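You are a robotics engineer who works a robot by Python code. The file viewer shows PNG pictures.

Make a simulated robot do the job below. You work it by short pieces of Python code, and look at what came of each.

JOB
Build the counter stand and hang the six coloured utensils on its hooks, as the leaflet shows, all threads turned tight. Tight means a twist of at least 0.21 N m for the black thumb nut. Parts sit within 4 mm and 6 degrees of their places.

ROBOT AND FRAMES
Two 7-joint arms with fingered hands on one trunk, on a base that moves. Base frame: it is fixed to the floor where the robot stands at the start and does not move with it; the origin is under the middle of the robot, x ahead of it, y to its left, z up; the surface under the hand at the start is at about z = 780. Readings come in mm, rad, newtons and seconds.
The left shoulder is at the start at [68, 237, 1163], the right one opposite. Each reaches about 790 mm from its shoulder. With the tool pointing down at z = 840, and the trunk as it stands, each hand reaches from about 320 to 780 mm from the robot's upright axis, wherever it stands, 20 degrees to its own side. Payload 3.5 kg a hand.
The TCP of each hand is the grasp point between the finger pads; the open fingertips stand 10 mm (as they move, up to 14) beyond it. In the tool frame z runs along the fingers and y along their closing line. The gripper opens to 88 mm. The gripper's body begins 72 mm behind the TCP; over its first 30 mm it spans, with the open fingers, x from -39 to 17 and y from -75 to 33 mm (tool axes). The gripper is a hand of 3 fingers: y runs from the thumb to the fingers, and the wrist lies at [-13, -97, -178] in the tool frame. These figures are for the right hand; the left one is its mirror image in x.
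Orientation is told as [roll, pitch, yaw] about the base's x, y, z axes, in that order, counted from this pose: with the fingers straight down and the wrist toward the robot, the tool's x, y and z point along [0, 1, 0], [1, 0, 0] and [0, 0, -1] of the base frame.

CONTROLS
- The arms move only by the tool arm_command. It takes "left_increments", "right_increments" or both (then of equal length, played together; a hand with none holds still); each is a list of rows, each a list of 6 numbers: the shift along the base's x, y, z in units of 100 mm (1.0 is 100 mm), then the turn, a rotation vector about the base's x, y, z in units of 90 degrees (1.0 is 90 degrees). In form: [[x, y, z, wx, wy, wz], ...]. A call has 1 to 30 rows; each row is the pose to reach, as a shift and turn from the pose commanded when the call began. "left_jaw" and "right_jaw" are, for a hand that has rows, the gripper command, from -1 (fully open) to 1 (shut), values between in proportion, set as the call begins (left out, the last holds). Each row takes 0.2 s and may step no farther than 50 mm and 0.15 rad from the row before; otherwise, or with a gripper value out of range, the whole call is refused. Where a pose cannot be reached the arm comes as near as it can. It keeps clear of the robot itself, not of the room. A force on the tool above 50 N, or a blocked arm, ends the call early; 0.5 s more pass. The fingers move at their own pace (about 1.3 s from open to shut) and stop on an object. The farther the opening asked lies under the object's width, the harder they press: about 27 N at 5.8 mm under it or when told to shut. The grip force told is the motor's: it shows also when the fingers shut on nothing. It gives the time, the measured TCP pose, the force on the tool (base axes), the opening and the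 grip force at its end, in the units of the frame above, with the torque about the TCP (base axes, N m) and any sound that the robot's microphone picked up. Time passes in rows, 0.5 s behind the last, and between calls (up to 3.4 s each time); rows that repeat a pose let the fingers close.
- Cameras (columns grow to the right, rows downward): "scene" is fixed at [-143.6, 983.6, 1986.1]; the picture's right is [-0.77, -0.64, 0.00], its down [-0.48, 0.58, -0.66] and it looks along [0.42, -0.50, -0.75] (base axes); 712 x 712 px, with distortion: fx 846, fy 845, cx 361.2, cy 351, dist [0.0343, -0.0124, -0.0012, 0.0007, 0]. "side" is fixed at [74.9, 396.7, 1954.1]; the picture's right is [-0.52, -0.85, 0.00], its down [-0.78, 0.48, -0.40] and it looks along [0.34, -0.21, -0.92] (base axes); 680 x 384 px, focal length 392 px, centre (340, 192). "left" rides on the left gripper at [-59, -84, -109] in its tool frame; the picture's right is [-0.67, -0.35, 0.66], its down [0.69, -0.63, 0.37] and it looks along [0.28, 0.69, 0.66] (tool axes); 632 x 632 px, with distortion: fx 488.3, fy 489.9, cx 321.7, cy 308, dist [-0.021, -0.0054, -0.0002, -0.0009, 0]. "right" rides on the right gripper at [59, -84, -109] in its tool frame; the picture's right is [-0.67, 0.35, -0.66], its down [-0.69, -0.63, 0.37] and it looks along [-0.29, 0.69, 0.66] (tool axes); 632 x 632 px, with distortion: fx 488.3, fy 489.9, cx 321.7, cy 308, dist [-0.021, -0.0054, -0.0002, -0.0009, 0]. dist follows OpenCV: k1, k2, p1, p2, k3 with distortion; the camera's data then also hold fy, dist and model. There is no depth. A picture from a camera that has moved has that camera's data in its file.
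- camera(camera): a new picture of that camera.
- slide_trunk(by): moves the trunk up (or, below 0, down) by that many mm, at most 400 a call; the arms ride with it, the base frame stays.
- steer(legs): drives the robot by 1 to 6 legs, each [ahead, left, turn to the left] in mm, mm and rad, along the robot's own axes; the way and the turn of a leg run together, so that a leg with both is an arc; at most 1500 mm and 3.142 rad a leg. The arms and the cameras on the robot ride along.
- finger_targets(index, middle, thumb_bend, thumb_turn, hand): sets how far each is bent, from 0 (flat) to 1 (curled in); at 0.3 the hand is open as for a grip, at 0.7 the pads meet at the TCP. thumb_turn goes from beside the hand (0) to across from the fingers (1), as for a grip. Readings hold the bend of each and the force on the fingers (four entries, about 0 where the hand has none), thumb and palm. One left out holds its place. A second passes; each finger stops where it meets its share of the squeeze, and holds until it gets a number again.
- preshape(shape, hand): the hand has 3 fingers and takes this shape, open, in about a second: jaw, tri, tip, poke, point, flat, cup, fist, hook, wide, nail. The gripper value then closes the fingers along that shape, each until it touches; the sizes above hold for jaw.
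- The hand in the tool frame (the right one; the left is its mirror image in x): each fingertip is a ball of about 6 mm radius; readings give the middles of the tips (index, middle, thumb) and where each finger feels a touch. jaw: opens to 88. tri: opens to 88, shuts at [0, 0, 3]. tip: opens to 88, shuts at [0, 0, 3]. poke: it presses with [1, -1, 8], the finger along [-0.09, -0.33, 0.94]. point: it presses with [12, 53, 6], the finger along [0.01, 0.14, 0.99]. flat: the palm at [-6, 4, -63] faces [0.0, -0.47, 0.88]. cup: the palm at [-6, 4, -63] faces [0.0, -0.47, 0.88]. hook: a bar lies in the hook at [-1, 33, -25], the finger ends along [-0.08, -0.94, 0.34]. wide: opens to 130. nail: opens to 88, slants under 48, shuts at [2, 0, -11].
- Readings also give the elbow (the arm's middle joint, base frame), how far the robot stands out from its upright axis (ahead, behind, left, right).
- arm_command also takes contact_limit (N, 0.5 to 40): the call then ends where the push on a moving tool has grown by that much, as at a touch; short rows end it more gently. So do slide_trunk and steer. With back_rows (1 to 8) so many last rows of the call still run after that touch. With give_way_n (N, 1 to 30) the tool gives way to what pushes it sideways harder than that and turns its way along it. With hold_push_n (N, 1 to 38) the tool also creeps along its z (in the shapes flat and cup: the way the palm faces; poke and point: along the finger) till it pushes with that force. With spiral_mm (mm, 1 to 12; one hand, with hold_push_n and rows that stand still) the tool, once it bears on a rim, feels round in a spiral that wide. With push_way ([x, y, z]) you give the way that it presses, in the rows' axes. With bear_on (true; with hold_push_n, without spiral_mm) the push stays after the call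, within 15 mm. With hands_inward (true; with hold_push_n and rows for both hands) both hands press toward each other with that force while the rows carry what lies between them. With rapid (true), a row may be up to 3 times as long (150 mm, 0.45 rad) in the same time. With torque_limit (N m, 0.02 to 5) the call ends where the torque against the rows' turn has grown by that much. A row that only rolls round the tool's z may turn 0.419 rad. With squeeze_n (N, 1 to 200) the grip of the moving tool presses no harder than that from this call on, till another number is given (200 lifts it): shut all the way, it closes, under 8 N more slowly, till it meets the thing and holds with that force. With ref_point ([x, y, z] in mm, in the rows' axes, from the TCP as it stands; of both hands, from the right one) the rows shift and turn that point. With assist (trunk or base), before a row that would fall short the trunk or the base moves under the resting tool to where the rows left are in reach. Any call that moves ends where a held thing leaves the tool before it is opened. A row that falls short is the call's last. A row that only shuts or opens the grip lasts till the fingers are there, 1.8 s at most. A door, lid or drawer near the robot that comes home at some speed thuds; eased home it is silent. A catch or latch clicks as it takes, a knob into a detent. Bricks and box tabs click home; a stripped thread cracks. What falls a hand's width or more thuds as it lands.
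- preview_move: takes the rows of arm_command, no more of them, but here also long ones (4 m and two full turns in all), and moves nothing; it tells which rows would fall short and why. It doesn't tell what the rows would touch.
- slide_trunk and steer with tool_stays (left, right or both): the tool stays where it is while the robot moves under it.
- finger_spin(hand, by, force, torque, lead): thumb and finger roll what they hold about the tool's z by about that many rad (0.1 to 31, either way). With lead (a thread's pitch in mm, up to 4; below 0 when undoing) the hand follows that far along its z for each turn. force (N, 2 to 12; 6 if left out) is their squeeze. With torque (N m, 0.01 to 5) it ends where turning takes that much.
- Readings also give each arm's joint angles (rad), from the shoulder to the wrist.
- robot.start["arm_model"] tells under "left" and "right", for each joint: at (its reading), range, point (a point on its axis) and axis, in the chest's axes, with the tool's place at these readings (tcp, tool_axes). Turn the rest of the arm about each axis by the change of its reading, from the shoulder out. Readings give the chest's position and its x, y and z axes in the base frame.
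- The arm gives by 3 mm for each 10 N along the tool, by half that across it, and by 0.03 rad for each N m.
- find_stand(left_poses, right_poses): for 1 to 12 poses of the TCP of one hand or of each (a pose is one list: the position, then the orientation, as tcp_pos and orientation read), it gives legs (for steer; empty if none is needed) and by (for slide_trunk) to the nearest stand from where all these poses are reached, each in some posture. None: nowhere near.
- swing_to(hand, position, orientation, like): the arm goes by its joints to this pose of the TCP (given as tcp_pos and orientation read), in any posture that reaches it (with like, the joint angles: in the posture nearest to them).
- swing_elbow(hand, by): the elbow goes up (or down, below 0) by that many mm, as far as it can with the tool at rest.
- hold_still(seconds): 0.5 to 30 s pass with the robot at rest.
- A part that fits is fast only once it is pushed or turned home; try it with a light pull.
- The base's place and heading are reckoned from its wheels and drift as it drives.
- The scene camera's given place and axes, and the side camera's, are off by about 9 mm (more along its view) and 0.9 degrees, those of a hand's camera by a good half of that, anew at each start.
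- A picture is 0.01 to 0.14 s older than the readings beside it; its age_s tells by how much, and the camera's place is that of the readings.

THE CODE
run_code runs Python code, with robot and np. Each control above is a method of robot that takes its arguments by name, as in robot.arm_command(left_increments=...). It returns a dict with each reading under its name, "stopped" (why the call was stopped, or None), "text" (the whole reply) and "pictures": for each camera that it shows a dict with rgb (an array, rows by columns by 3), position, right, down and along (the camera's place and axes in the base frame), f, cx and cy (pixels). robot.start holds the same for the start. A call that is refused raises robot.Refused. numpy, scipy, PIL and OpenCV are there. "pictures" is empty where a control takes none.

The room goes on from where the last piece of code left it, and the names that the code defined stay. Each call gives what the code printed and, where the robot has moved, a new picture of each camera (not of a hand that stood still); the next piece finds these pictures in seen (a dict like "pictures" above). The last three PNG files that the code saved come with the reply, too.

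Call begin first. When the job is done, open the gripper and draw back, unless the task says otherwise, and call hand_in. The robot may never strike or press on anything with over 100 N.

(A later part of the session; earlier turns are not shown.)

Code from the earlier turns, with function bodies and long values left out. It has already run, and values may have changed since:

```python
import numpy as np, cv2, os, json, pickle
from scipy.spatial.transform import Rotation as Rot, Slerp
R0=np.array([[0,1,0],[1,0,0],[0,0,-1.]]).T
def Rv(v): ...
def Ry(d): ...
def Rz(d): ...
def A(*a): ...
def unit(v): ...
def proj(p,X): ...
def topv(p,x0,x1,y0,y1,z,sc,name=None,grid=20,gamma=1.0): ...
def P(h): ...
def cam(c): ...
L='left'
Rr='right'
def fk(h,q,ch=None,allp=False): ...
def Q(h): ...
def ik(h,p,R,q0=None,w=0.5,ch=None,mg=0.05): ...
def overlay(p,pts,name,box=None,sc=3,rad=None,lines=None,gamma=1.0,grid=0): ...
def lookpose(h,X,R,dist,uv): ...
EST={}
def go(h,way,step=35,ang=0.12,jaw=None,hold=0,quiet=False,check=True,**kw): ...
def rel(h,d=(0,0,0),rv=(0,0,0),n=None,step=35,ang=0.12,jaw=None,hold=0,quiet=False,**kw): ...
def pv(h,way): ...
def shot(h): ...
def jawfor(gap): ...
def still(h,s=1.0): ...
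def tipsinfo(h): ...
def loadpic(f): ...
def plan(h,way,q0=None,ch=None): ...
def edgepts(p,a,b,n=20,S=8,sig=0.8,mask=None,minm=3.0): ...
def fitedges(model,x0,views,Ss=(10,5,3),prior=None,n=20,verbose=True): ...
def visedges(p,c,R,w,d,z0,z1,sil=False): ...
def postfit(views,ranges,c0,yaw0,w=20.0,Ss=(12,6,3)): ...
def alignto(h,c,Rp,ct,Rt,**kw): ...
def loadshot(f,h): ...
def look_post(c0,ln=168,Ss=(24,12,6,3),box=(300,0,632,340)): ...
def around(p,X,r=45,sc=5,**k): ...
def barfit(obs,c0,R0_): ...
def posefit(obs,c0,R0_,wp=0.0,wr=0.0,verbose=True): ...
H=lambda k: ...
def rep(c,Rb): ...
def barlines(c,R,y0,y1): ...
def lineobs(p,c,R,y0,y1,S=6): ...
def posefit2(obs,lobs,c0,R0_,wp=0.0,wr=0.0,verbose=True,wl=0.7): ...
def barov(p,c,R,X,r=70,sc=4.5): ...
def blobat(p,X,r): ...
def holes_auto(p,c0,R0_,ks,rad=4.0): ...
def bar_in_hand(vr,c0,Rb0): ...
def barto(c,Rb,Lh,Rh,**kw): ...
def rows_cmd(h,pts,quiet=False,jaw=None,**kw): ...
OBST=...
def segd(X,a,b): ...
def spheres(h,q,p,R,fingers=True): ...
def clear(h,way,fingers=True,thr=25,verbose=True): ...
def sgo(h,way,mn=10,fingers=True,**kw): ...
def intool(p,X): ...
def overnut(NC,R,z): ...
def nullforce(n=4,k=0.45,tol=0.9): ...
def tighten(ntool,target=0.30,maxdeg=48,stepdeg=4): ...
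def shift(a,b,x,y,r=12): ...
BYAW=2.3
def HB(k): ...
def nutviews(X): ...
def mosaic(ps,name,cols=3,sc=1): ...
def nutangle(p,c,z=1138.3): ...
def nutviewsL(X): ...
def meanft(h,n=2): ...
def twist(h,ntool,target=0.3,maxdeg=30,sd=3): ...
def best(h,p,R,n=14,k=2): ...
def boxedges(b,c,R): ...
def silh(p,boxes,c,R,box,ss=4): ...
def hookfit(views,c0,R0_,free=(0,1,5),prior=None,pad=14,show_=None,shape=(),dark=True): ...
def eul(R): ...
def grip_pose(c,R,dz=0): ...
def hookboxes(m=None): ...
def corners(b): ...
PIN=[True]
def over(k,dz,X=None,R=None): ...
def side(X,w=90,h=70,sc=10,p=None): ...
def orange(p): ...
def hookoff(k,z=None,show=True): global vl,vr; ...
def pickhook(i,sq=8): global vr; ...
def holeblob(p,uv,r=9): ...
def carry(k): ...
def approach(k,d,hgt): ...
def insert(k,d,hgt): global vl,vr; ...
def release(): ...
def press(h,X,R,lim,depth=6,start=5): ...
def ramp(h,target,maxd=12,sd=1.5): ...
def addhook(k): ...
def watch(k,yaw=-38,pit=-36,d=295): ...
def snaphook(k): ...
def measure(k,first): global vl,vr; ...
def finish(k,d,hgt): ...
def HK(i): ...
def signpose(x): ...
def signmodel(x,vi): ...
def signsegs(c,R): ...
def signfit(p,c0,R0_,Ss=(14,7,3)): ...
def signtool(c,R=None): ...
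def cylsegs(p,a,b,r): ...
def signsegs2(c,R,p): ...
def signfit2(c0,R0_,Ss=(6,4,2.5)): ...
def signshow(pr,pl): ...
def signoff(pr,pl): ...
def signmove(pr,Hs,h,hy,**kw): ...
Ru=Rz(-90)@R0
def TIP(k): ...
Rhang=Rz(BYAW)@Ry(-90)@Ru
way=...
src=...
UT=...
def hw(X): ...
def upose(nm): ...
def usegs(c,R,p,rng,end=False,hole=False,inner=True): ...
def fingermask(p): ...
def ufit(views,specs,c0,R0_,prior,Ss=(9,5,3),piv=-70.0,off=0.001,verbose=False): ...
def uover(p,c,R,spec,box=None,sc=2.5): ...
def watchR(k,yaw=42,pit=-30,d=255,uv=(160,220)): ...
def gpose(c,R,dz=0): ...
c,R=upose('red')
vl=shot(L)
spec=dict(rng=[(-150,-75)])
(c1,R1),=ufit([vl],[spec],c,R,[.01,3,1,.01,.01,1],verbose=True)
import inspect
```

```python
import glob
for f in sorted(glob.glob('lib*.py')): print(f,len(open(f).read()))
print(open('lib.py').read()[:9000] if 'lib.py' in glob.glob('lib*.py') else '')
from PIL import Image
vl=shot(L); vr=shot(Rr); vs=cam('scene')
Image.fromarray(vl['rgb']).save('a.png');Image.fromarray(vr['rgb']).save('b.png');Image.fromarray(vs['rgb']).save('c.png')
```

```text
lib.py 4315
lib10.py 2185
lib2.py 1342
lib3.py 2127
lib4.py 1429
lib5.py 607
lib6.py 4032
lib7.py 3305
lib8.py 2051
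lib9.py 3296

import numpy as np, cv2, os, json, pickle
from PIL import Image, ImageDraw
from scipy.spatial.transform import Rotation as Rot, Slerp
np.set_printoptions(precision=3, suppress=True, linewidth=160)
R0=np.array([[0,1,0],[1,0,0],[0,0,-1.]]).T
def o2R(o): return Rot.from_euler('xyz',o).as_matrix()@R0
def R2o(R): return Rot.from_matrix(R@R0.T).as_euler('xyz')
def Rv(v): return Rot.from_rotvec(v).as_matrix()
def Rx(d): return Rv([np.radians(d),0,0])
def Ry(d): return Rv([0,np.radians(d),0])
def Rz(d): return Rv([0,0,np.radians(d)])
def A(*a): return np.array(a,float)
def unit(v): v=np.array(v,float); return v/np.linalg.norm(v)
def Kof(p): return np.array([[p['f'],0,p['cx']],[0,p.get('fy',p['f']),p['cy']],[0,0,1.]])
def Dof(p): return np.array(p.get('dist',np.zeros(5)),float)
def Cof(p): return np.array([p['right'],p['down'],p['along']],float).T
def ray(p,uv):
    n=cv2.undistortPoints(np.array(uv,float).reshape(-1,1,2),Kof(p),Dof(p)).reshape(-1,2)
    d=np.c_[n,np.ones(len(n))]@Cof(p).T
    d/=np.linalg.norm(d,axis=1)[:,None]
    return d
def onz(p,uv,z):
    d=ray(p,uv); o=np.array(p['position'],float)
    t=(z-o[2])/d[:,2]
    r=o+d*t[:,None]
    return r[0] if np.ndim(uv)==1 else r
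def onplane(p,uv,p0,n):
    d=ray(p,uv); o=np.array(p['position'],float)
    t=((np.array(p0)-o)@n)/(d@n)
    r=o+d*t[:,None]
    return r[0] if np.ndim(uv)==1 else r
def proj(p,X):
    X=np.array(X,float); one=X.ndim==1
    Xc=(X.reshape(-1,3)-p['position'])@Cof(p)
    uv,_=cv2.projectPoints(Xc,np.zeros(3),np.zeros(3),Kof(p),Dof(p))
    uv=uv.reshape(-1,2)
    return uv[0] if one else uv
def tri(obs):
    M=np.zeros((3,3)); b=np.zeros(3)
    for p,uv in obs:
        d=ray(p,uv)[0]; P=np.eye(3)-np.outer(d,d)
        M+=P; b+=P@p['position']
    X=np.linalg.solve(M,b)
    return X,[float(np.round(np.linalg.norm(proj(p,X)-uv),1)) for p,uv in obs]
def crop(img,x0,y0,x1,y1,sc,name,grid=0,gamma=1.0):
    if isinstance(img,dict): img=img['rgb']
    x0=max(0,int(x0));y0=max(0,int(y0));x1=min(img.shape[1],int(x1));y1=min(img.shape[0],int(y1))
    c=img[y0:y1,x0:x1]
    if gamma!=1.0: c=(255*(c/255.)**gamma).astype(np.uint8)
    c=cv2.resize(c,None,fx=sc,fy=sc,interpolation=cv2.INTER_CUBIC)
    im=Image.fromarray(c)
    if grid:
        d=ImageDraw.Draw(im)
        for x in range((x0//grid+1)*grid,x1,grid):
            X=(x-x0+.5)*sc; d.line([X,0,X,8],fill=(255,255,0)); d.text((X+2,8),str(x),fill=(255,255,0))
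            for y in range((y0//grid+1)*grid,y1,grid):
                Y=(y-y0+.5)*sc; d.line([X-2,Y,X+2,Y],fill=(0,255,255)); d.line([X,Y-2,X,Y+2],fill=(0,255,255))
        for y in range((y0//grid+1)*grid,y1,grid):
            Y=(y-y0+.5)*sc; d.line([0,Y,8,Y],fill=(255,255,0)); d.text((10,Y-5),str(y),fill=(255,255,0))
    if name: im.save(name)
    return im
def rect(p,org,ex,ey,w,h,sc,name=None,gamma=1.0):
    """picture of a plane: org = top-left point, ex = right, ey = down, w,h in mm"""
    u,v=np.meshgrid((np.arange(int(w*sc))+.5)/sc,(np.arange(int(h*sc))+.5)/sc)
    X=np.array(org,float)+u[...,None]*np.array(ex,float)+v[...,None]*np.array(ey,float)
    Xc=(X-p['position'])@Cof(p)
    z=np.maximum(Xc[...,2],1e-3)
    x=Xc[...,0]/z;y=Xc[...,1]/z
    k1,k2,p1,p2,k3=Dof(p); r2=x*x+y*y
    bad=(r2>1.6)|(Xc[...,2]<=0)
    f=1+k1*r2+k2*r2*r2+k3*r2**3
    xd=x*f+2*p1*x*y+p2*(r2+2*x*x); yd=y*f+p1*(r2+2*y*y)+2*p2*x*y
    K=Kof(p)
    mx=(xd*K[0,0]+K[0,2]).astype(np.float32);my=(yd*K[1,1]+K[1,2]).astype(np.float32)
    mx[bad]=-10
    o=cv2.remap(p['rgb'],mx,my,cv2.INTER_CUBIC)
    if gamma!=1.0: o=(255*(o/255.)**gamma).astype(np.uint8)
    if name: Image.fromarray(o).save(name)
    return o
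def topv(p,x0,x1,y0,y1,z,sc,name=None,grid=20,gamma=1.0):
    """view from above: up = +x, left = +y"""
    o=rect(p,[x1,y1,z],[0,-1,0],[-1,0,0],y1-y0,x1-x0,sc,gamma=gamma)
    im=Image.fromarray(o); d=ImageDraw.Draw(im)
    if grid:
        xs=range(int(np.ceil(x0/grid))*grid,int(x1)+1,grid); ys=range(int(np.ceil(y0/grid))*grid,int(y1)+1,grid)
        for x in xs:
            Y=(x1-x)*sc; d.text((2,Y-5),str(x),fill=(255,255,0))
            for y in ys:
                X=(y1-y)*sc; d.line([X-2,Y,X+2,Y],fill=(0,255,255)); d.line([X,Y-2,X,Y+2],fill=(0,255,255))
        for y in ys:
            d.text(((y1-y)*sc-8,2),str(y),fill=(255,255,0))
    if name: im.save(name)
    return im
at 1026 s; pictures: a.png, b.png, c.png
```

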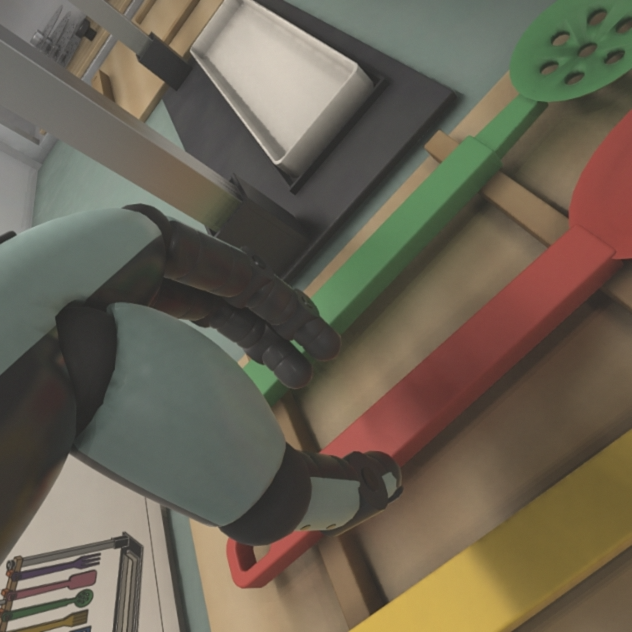

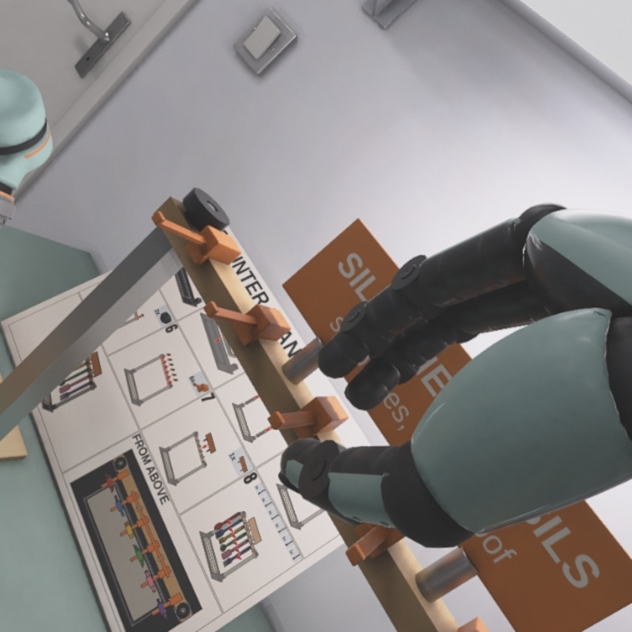

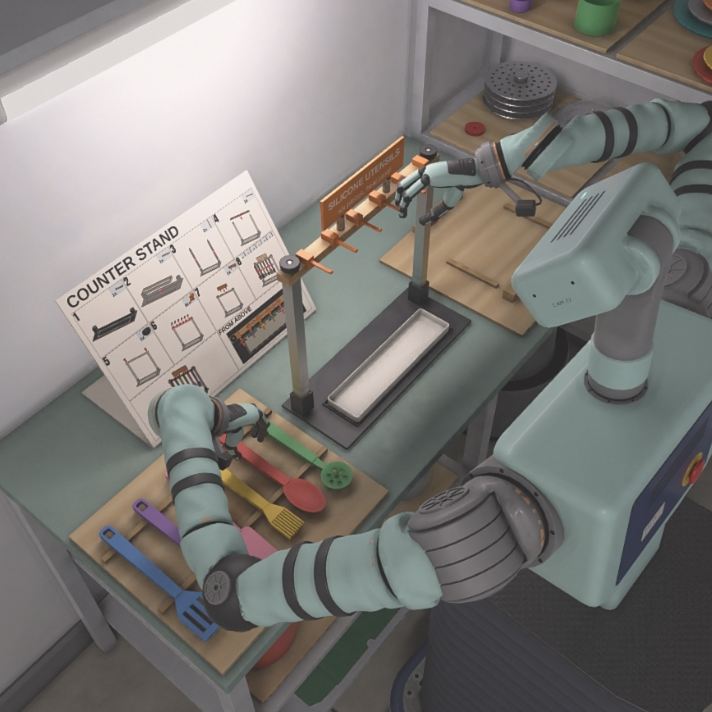

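```python
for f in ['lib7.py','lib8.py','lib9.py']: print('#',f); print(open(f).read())
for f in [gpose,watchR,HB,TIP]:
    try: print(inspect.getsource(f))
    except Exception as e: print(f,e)
print(gpose(c,R,0) if True else 0); print(Rhang, Ru, c, R); print(OBST)
```

```text
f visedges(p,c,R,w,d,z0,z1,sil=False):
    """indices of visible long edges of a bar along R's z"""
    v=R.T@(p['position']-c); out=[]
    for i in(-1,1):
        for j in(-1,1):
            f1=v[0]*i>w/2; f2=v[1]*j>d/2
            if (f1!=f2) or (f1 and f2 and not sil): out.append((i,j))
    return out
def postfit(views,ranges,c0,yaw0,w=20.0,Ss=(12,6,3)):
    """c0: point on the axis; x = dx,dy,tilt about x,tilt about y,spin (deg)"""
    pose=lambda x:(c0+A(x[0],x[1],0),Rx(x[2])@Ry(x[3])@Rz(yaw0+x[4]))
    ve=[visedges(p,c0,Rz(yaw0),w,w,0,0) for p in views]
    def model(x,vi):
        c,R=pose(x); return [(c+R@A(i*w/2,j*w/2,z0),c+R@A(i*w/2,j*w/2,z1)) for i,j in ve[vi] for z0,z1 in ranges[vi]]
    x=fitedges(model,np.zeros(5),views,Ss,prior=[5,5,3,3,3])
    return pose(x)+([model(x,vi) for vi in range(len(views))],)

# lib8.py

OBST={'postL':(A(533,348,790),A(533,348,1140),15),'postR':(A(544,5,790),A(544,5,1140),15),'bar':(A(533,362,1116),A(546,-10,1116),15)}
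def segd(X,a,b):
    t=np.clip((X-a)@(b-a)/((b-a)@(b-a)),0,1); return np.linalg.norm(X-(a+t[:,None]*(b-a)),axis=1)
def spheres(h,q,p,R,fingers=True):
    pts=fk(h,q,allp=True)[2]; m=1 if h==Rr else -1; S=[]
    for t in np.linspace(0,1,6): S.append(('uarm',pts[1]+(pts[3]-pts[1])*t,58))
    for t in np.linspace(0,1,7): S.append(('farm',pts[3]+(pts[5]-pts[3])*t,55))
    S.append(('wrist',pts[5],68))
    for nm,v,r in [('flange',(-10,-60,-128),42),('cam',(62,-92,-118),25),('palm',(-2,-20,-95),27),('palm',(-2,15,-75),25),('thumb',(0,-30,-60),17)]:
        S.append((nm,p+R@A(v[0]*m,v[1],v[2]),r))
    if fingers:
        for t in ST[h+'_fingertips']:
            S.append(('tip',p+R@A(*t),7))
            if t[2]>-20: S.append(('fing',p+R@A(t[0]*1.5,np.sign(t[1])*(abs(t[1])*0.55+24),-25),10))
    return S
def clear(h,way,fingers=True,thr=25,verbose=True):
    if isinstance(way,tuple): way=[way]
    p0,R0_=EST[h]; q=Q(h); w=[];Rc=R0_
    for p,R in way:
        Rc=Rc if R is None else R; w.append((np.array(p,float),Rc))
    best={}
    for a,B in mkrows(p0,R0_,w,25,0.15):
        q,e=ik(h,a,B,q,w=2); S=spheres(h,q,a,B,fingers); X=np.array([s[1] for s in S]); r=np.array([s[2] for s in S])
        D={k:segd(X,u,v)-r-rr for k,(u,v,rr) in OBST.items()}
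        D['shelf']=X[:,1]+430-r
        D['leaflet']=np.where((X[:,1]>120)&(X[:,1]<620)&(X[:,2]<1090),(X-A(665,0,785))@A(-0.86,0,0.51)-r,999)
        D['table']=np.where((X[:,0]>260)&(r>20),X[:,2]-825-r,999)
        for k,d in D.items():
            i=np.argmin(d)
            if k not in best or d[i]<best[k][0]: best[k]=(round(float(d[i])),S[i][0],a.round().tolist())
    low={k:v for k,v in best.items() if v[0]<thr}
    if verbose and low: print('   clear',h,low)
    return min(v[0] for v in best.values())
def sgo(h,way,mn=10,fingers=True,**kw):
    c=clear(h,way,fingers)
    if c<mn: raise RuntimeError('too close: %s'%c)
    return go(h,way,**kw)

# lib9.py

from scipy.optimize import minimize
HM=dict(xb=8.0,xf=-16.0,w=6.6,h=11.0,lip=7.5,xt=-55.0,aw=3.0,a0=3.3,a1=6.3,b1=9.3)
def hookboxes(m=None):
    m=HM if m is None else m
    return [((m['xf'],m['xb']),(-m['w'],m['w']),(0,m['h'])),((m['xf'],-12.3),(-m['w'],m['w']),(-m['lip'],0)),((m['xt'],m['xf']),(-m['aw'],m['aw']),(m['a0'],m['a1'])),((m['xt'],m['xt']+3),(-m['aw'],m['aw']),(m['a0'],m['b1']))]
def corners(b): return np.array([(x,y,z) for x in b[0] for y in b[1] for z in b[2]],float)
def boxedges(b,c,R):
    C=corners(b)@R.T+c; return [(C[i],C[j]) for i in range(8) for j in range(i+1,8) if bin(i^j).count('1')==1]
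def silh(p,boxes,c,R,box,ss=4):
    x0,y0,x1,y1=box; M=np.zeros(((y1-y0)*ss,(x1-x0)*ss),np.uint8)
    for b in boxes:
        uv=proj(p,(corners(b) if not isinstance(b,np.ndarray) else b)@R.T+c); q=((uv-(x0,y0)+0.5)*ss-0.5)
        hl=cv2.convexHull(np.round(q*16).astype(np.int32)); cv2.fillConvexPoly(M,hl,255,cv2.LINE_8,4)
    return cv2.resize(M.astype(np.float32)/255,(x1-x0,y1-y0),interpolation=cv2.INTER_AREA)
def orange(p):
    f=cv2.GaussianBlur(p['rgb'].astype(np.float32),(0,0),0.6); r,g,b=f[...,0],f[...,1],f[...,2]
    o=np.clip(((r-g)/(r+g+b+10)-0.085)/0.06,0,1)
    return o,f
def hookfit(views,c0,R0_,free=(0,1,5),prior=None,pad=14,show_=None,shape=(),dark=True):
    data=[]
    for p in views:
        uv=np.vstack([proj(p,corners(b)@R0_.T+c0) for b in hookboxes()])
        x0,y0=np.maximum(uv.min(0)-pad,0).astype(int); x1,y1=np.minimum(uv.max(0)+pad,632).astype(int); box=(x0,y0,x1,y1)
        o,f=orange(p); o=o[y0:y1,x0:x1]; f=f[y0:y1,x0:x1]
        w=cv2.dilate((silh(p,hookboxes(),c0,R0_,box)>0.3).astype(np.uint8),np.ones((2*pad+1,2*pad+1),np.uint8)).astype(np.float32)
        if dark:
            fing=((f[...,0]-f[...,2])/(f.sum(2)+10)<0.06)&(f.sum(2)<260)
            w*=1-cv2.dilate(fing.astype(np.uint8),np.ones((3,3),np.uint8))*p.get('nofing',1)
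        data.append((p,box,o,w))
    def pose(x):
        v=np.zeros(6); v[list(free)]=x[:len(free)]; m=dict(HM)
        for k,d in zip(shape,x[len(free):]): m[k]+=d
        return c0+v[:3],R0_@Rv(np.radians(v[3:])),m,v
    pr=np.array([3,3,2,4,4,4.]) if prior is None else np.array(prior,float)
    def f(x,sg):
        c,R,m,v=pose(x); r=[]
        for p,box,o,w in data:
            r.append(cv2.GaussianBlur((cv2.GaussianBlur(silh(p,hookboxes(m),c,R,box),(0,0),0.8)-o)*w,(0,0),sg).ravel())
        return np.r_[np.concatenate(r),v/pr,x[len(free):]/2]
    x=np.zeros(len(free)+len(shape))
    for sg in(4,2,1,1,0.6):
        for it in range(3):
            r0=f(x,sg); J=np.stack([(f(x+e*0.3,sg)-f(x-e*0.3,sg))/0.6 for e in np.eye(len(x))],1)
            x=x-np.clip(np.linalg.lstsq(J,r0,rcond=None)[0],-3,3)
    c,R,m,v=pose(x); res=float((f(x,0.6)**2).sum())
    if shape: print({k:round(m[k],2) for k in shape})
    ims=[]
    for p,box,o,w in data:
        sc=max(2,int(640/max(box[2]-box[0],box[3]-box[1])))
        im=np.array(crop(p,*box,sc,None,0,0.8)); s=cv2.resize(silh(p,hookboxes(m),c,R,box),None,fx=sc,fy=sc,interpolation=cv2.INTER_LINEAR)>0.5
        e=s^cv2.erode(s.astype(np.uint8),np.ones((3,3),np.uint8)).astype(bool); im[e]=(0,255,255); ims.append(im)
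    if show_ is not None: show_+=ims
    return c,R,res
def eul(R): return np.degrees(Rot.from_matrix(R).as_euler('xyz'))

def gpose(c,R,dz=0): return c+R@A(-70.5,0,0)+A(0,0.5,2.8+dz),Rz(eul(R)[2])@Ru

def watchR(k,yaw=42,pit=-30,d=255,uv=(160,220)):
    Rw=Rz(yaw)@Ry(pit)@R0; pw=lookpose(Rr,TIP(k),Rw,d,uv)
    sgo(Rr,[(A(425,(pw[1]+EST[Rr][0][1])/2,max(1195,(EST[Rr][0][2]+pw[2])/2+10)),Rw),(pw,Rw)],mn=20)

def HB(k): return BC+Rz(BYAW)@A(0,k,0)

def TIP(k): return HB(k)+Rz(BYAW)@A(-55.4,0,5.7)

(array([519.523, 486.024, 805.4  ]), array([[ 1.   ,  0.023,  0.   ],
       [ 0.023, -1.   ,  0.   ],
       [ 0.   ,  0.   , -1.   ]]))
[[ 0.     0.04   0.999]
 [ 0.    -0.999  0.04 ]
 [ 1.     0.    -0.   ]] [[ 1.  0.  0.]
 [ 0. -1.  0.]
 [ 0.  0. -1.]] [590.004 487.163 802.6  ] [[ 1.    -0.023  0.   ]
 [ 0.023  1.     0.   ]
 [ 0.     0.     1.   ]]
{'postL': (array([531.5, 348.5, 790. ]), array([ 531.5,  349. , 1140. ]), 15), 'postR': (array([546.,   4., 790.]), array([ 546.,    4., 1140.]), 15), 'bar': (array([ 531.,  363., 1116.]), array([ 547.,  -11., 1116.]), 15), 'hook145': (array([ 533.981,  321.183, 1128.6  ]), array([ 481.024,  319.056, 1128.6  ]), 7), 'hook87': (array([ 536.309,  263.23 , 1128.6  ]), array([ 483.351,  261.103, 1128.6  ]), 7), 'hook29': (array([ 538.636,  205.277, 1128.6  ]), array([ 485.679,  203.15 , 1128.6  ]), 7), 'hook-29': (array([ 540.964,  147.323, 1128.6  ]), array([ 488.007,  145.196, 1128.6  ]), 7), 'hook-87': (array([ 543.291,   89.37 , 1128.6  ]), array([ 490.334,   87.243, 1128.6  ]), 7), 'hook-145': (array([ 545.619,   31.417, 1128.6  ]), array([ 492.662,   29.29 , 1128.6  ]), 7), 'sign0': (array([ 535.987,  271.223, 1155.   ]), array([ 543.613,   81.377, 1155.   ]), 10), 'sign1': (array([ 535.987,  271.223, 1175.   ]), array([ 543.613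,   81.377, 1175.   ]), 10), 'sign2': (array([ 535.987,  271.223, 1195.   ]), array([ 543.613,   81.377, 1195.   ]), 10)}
at 1026 s; pictures: none, as the robot has not moved
```

```python
c,R=upose('red'); pg,Rg=gpose(c,R,0)
print(pg,EST[L][0])
go(L,(pg+A(0,0,10),Rg),step=10,quiet=True)
r=go(L,(pg,Rg),step=4,contact_limit=3)
tipsinfo(L)
vl=shot(L)
spec=dict(rng=[(-150,-85)])
fingermask(vl)
(c1,R1),=ufit([vl],[spec],c,R,[0.01,3,0.01,0.01,0.01,2])
print(c1-c,eul(R1), 'grip centre',c1+R1@A(-70.5,0,0),'tcp',vl['tcp'])
mosaic([uover(vl,c1,R1,spec),Image.fromarray(vl['rgb'])],'a.png',2)
```

```text
[519.523 486.024 805.4  ] [519.542 486.318 835.8  ]
 L t 1028.9 p [518.1 485.3 806.4] est [519.2 485.8 805.6] o [  0.    0.  -88.8] F [-0.2 -0.4  1. ] T [-0.03 -0.01  0.01] gap 36.2 gf 0.1 el [267. 706. 994.] 
   tips [[-4.4, 23.4, 3.5], [8.3, 24.2, 2.9], [0.2, -24.0, 0.8]] ff [0.0, 0.0, 0.0, 0.1, 0.0, 0.1] bend [0.54, 0.54, 0.53, 1.0]
[-0.029  1.133 -0.   ] [-0.     0.     1.855] grip centre [519.512 486.014 802.6  ] tcp [518.538 485.103 806.071]
at 1029 s; pictures: scene, left, side, a.png
```

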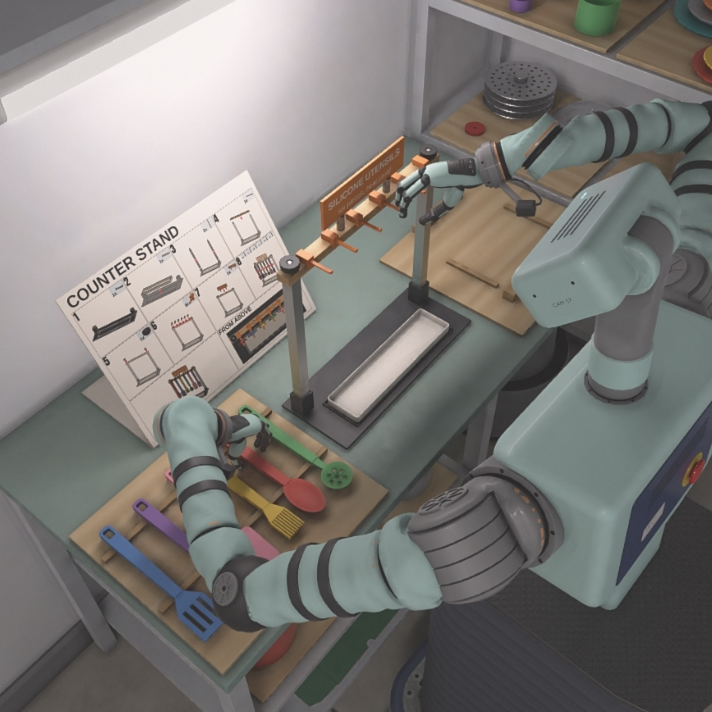

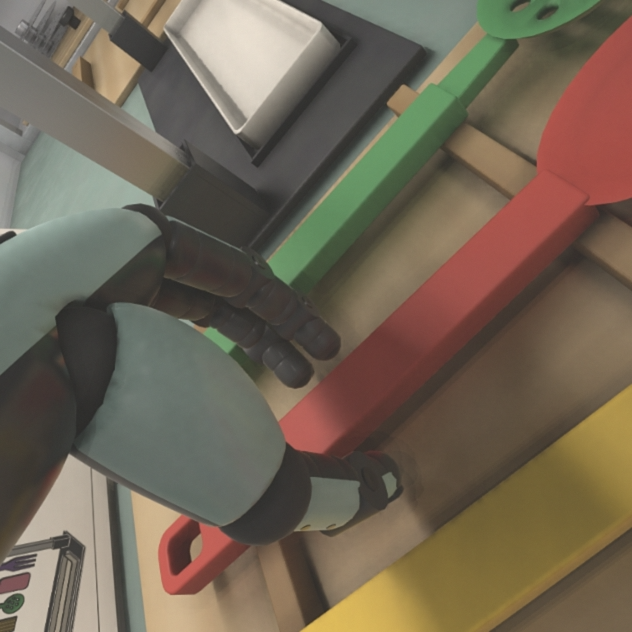

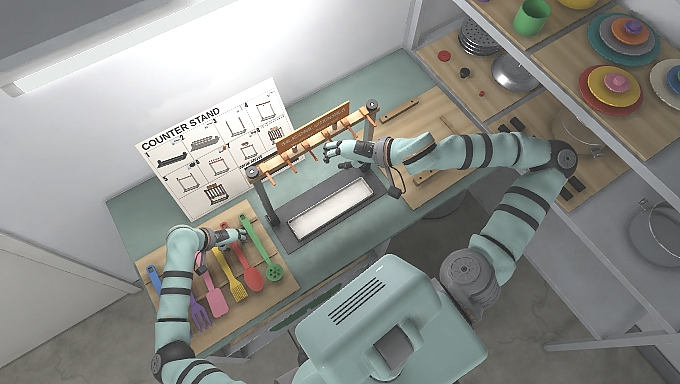

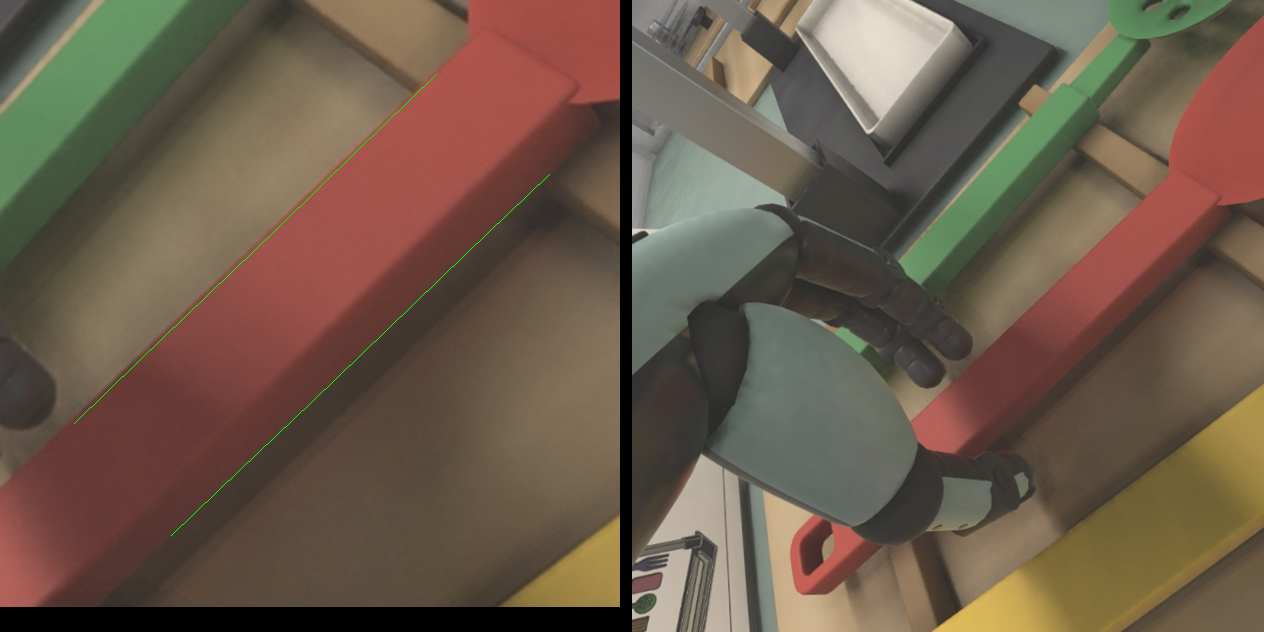

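```python
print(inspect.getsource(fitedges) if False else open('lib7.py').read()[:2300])
def chroma(p):
    q=dict(p); f=cv2.GaussianBlur(p['rgb'].astype(np.float32),(0,0),0.7)+6
    q['rgb']=np.clip((f/f.sum(2,keepdims=True)-1/3)*600+128,0,255).astype(np.uint8); return q
rel(L,(0,0,-0.7),n=1,quiet=True)
r=rel(L,(0,0,0),n=1,jaw=1.0,squeeze_n=14,hold=5); tipsinfo(L)
v0=shot(L)
r=rel(L,(0,0,24),n=4); tipsinfo(L)
vl=shot(L)
mosaic([Image.fromarray(v0['rgb']),Image.fromarray(vl['rgb']),Image.fromarray(chroma(vl)['rgb'])],'a.png',3)
```

```text
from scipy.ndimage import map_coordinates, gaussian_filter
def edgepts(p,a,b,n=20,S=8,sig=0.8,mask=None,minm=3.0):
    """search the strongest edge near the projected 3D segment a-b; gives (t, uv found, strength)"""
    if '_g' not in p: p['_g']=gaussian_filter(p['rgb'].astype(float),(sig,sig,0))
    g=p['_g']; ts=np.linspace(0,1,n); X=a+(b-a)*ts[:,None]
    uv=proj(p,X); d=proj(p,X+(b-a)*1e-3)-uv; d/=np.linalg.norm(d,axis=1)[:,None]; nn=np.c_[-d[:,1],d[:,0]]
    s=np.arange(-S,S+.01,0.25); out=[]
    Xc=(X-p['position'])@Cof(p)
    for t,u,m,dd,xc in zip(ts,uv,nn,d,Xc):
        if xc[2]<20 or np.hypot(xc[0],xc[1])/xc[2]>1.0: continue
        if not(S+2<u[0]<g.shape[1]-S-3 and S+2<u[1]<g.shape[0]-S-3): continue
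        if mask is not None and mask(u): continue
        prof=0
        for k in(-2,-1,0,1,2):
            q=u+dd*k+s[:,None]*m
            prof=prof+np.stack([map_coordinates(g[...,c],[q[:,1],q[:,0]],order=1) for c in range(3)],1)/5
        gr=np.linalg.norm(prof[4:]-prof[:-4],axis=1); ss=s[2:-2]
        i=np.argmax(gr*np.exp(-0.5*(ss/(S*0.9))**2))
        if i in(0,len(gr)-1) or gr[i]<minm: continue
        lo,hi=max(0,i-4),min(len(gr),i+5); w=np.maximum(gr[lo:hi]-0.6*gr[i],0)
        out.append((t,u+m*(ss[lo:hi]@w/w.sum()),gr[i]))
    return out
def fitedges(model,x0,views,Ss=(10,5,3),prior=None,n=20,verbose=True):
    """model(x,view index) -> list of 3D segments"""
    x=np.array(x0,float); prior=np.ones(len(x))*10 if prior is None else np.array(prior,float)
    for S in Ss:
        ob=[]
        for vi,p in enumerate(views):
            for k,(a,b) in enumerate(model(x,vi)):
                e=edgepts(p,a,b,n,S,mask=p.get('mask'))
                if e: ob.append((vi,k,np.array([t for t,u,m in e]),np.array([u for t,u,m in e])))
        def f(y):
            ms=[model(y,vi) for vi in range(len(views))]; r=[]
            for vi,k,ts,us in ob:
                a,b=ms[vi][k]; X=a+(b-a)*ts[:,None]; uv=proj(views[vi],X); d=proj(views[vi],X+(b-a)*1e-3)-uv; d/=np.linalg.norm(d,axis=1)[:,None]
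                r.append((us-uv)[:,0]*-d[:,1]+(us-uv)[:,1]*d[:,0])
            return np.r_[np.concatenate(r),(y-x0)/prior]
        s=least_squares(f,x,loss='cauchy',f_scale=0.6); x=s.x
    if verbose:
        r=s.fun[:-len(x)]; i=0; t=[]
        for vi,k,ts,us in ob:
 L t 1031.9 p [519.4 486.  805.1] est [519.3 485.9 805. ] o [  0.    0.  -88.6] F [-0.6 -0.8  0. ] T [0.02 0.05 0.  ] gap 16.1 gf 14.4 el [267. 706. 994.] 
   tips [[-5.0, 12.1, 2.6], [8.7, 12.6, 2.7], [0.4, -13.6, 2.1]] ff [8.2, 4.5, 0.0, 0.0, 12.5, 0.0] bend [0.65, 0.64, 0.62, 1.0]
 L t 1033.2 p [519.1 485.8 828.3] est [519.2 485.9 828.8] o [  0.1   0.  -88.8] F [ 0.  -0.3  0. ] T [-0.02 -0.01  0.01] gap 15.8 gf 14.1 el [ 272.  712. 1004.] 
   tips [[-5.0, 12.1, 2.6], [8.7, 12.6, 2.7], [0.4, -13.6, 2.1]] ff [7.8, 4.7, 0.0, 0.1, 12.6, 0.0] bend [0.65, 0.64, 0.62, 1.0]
at 1033 s; pictures: scene, left, side, a.png
```

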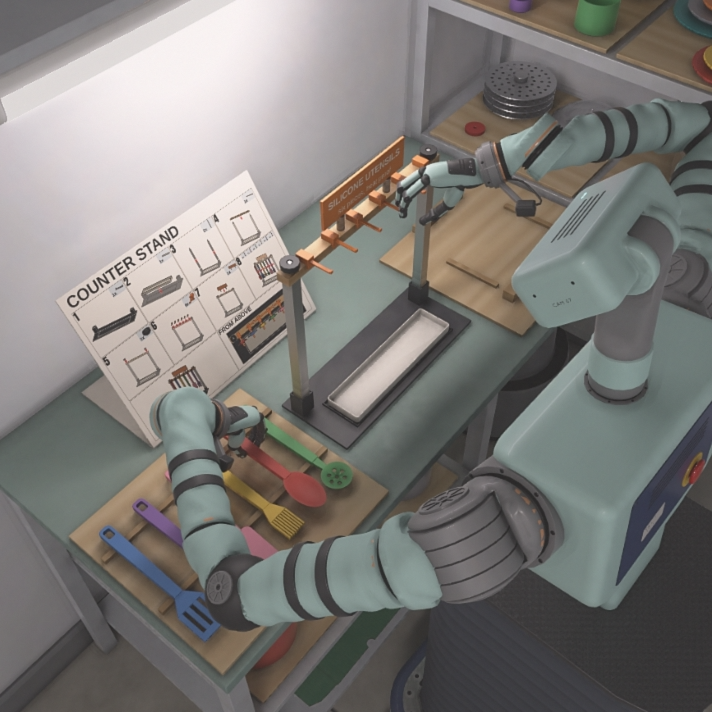

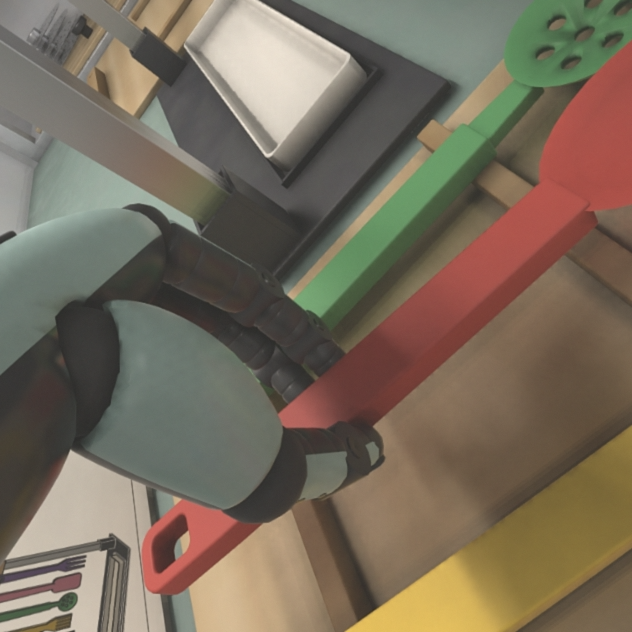

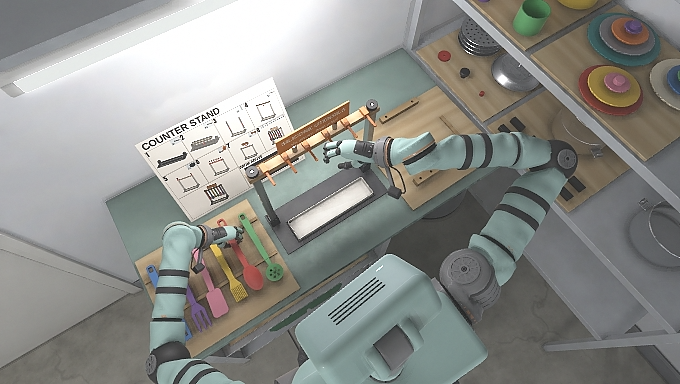

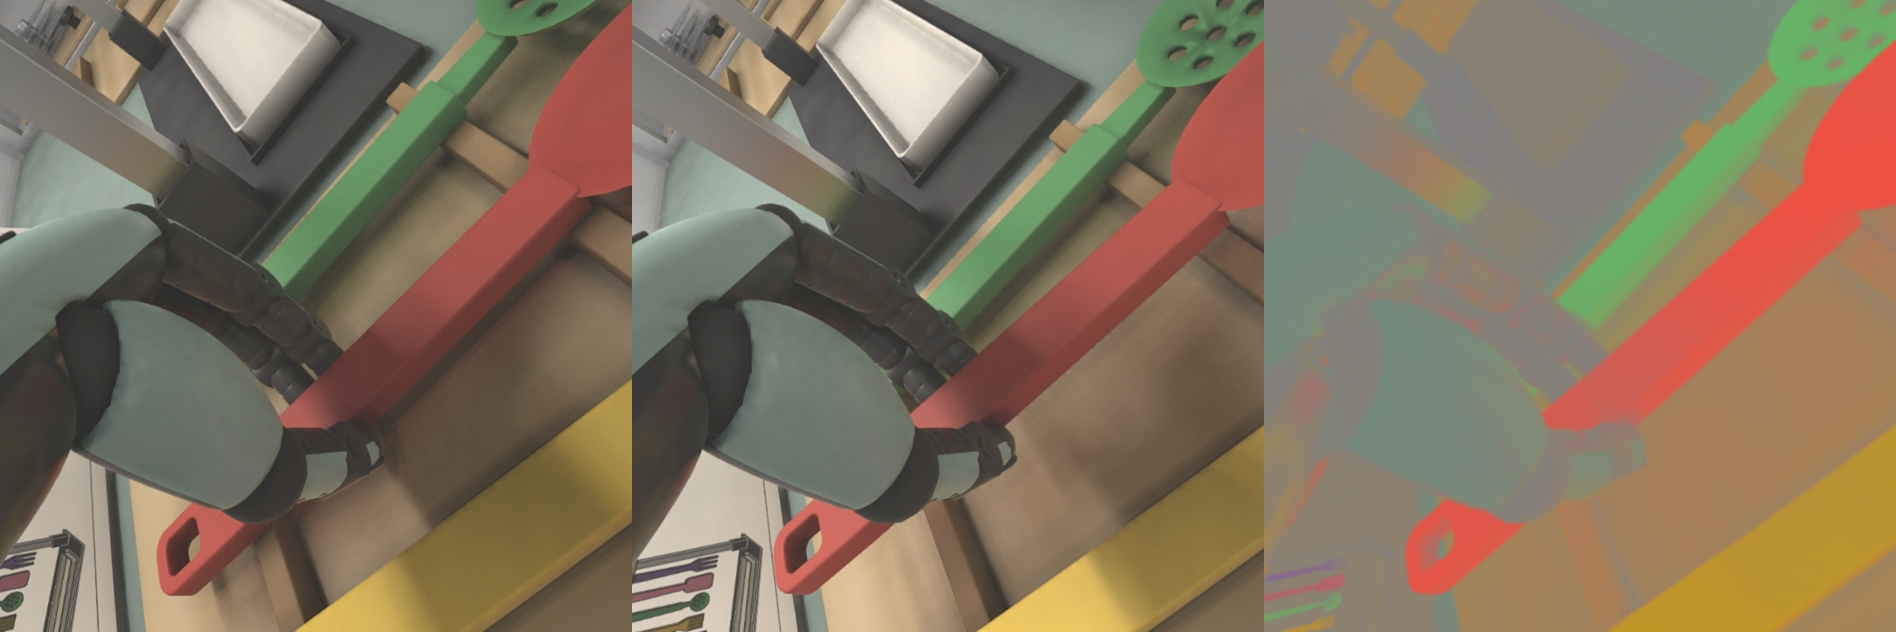

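```python
w1=[(A(519,486,900),Rz(1.3)@Ru),(A(510,480,1000),Ry(-45)@Ru),(A(490,440,1000),Rhang)]
print(pv(L,w1)); 
sgo(L,w1,mn=20,ang=0.1); tipsinfo(L)
vl=shot(L)
```

```text
every row is in reach
left fingertips at the last pose, as now bent (base frame): [[494.0, 428.0, 994.0], [494.0, 427.0, 1008.0], [492.0, 454.0, 999.0]]
 L t 1037.6 p [491.1 438.9 998.6] est [490.3 439.7 999.6] o [ 89.9  -0.3 -87.7] F [-0.2  0.9 -0.2] T [-0.01  0.02  0.01] gap 14.8 gf 14.0 el [108. 702. 900.] 
   tips [[-5.0, 12.1, 2.6], [9.4, 12.4, 2.8], [-0.7, -14.7, 1.5]] ff [7.8, 4.4, 0.0, 0.1, 12.0, 0.0] bend [0.65, 0.64, 0.63, 1.0]
at 1038 s; pictures: scene, left, side
```

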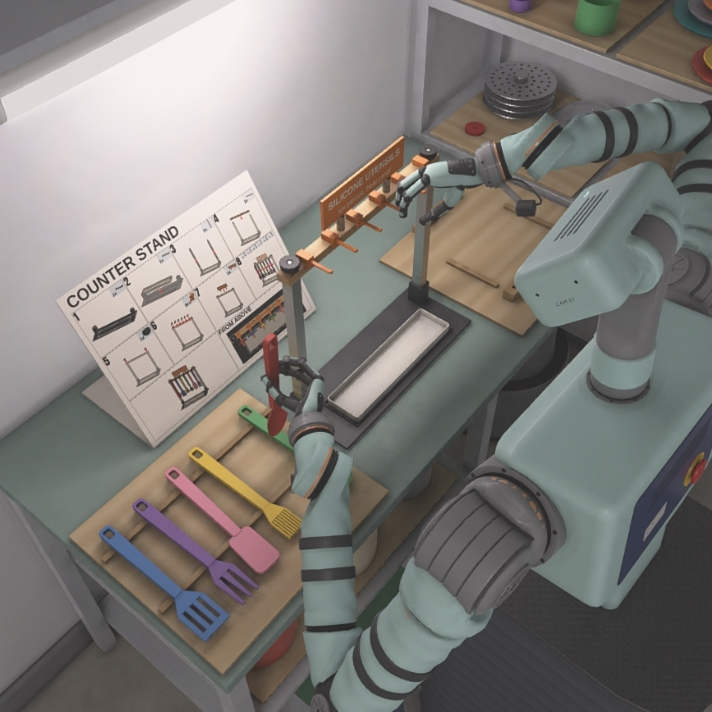

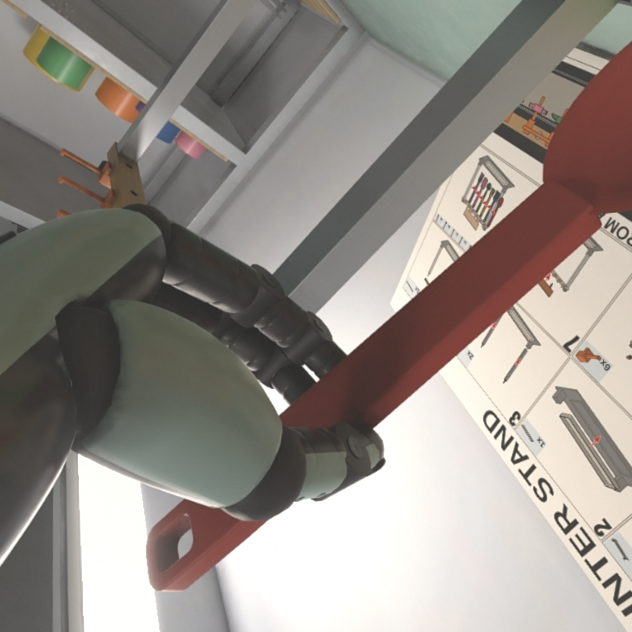

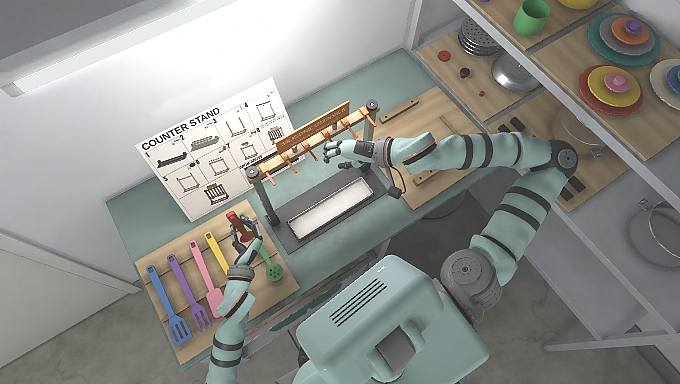

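```python
k=145
def hpose(k,x,dz=0):  # TCP for the nominal grip with the hole centre at x (from bar centre)
    return HB(k)+Rz(BYAW)@A(x-2.6,0,5.7+dz-70.5)
print(TIP(k),hpose(k,-82))
w2=[(A(455,390,1005),Rhang),(A(450,330,1025),Rhang),(hpose(k,-82),Rhang)]
print(pv(L,w2)); sgo(L,w2,mn=12,step=25); tipsinfo(L)
vl=shot(L); vr=shot(Rr)
def held(p): return p['tcp']+p['Rm']@A(70.5,-0.5,2.6), p['Rm']@Ru.T
c0,R0_=held(vl)
sl=dict(rng=[(-150,-88),(-22,8)],end=True,hole=True); sr=dict(rng=[(-55,8),(-150,-90)],end=True,hole=True)
mosaic([uover(vl,c0,R0_,sl),uover(vr,c0,R0_,sr)],'a.png',2)
```

```text
[ 478.826  318.76  1129.3  ] [ 449.649  317.588 1058.8  ]
every row is in reach
left fingertips at the last pose, as now bent (base frame): [[453.0, 306.0, 1053.0], [453.0, 306.0, 1067.0], [451.0, 333.0, 1058.0]]
 L t 1040.3 p [ 450.1  317.4 1056.5] est [ 449.8  317.5 1058.2] o [ 89.9  -0.2 -88.1] F [-0.6  0.3 -0.3] T [-0.01 -0.02  0.03] gap 14.8 gf 14.1 el [157. 599. 882.] 
   tips [[-5.0, 12.1, 2.6], [9.4, 12.4, 2.8], [-0.7, -14.7, 1.5]] ff [7.9, 4.2, 0.1, 0.0, 12.1, 0.1] bend [0.65, 0.65, 0.63, 1.0]
at 1040 s; pictures: scene, left, side, a.png
```

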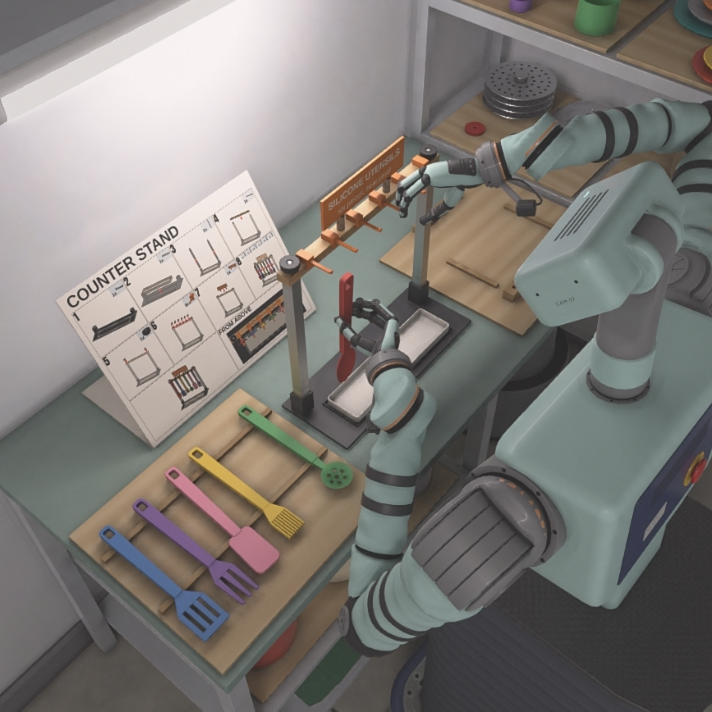

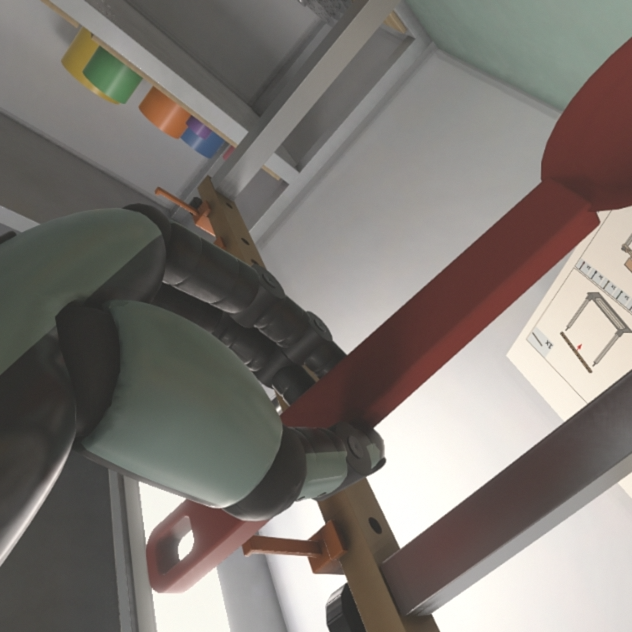

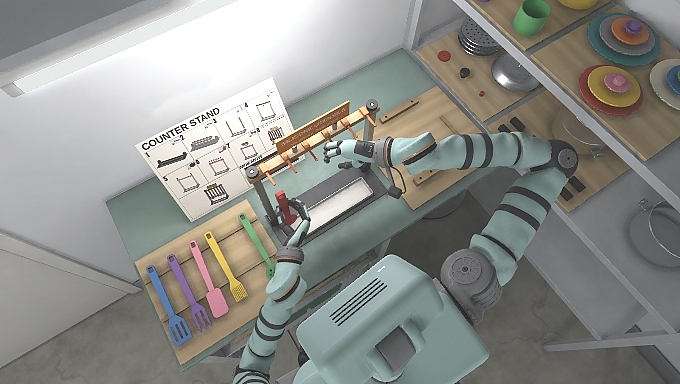

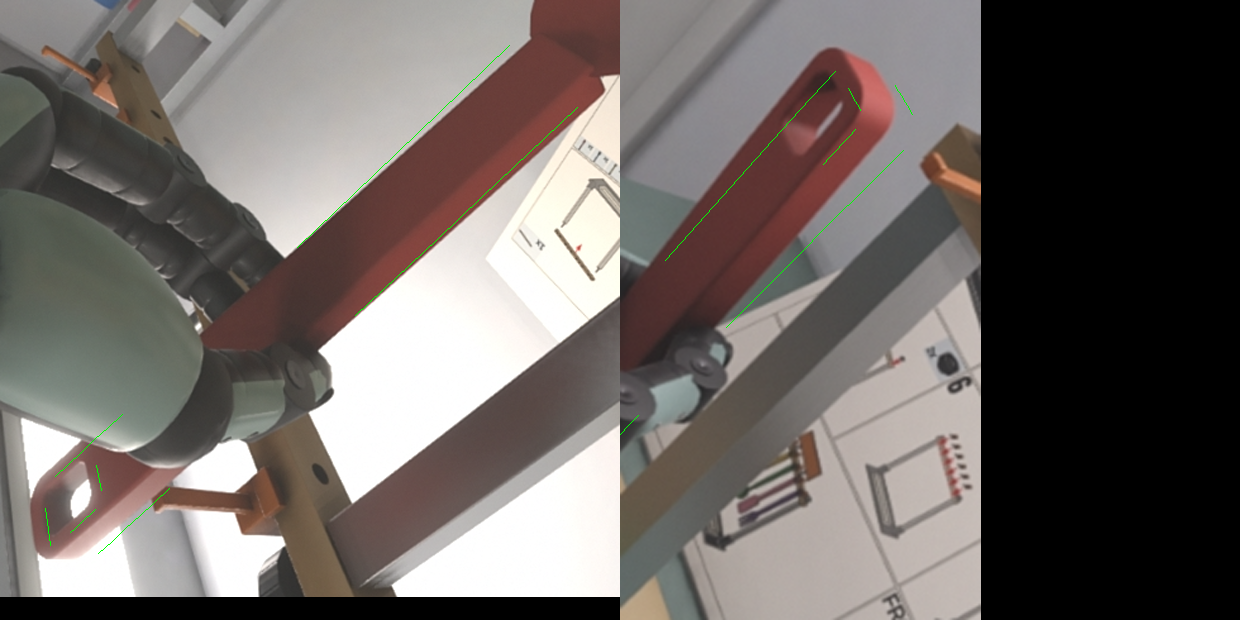

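```python
PIN[0]=False
def about(c,R,rv,piv=-70.0):
    g=c+R@A(piv,0,0); R2=R@Rv(np.radians(np.array(rv,float))); return g-R2@A(piv,0,0),R2
def hookoff(p,k,ims=None):
    ch,Rh_,res=hookfit([p],HB(k),Rz(BYAW),free=(0,1,2),prior=[.3,.3,.3,1,1,1],show_=ims,pad=8)
    return ch-HB(k)
def meas2(c0,R0_,sl,sr,Ss=(10,6,3),prior=(3,3,3,4,4,4),off=1.5,ch=False):
    fingermask(vl); fingermask(vr)
    V=[chroma(vl),chroma(vr)] if ch else [vl,vr]
    for v in V: v.pop('_g',None)
    (c1,R1),(c2,R2)=ufit(V,[sl,sr],c0,R0_,prior,Ss=Ss,off=off,verbose=True)
    return c1,R1,c2
RU=Rz(BYAW)@Ry(-90)
def inhook(c,k): return Rz(BYAW).T@(c-HB(k))
c0,R0_=about(*held(vl),(0,-5,0))
c1,R1,c2=meas2(c0,R0_,sl,sr)
print('hole L',inhook(c1,k),'R',inhook(c2,k),'rot (util frame)',np.degrees(Rot.from_matrix(RU.T@R1).as_rotvec()))
ims=[]; print('hook off L',hookoff(vl,k,ims),'R',hookoff(vr,k,ims))
mosaic([uover(vl,c1,R1,sl),uover(vr,c2,R1,sr)]+[Image.fromarray(i) for i in ims],'a.png',2)
```

```text
fit [-1.57  0.92  1.93  0.89  1.94  0.42  1.09  0.38  2.09] med 0.23 0.0:14/0.0 0.1:14/0.0 0.2:9/0.1 0.3:13/0.6 0.4:14/0.2 0.5:14/0.0 0.6:14/-0.2 1.0:13/0.1 1.1:14/-0.2 1.4:14/-0.2 1.5:14/0.2 1.6:12/0.9
hole L [-87.678   2.059   2.679] R [-86.571   2.393   4.77 ] rot (util frame) [ 0.592 -2.891  0.685]
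hook off L [-0.316 -2.091  1.441] R [-0.875  1.401  0.32 ]
at 1040 s; pictures: a.png
```

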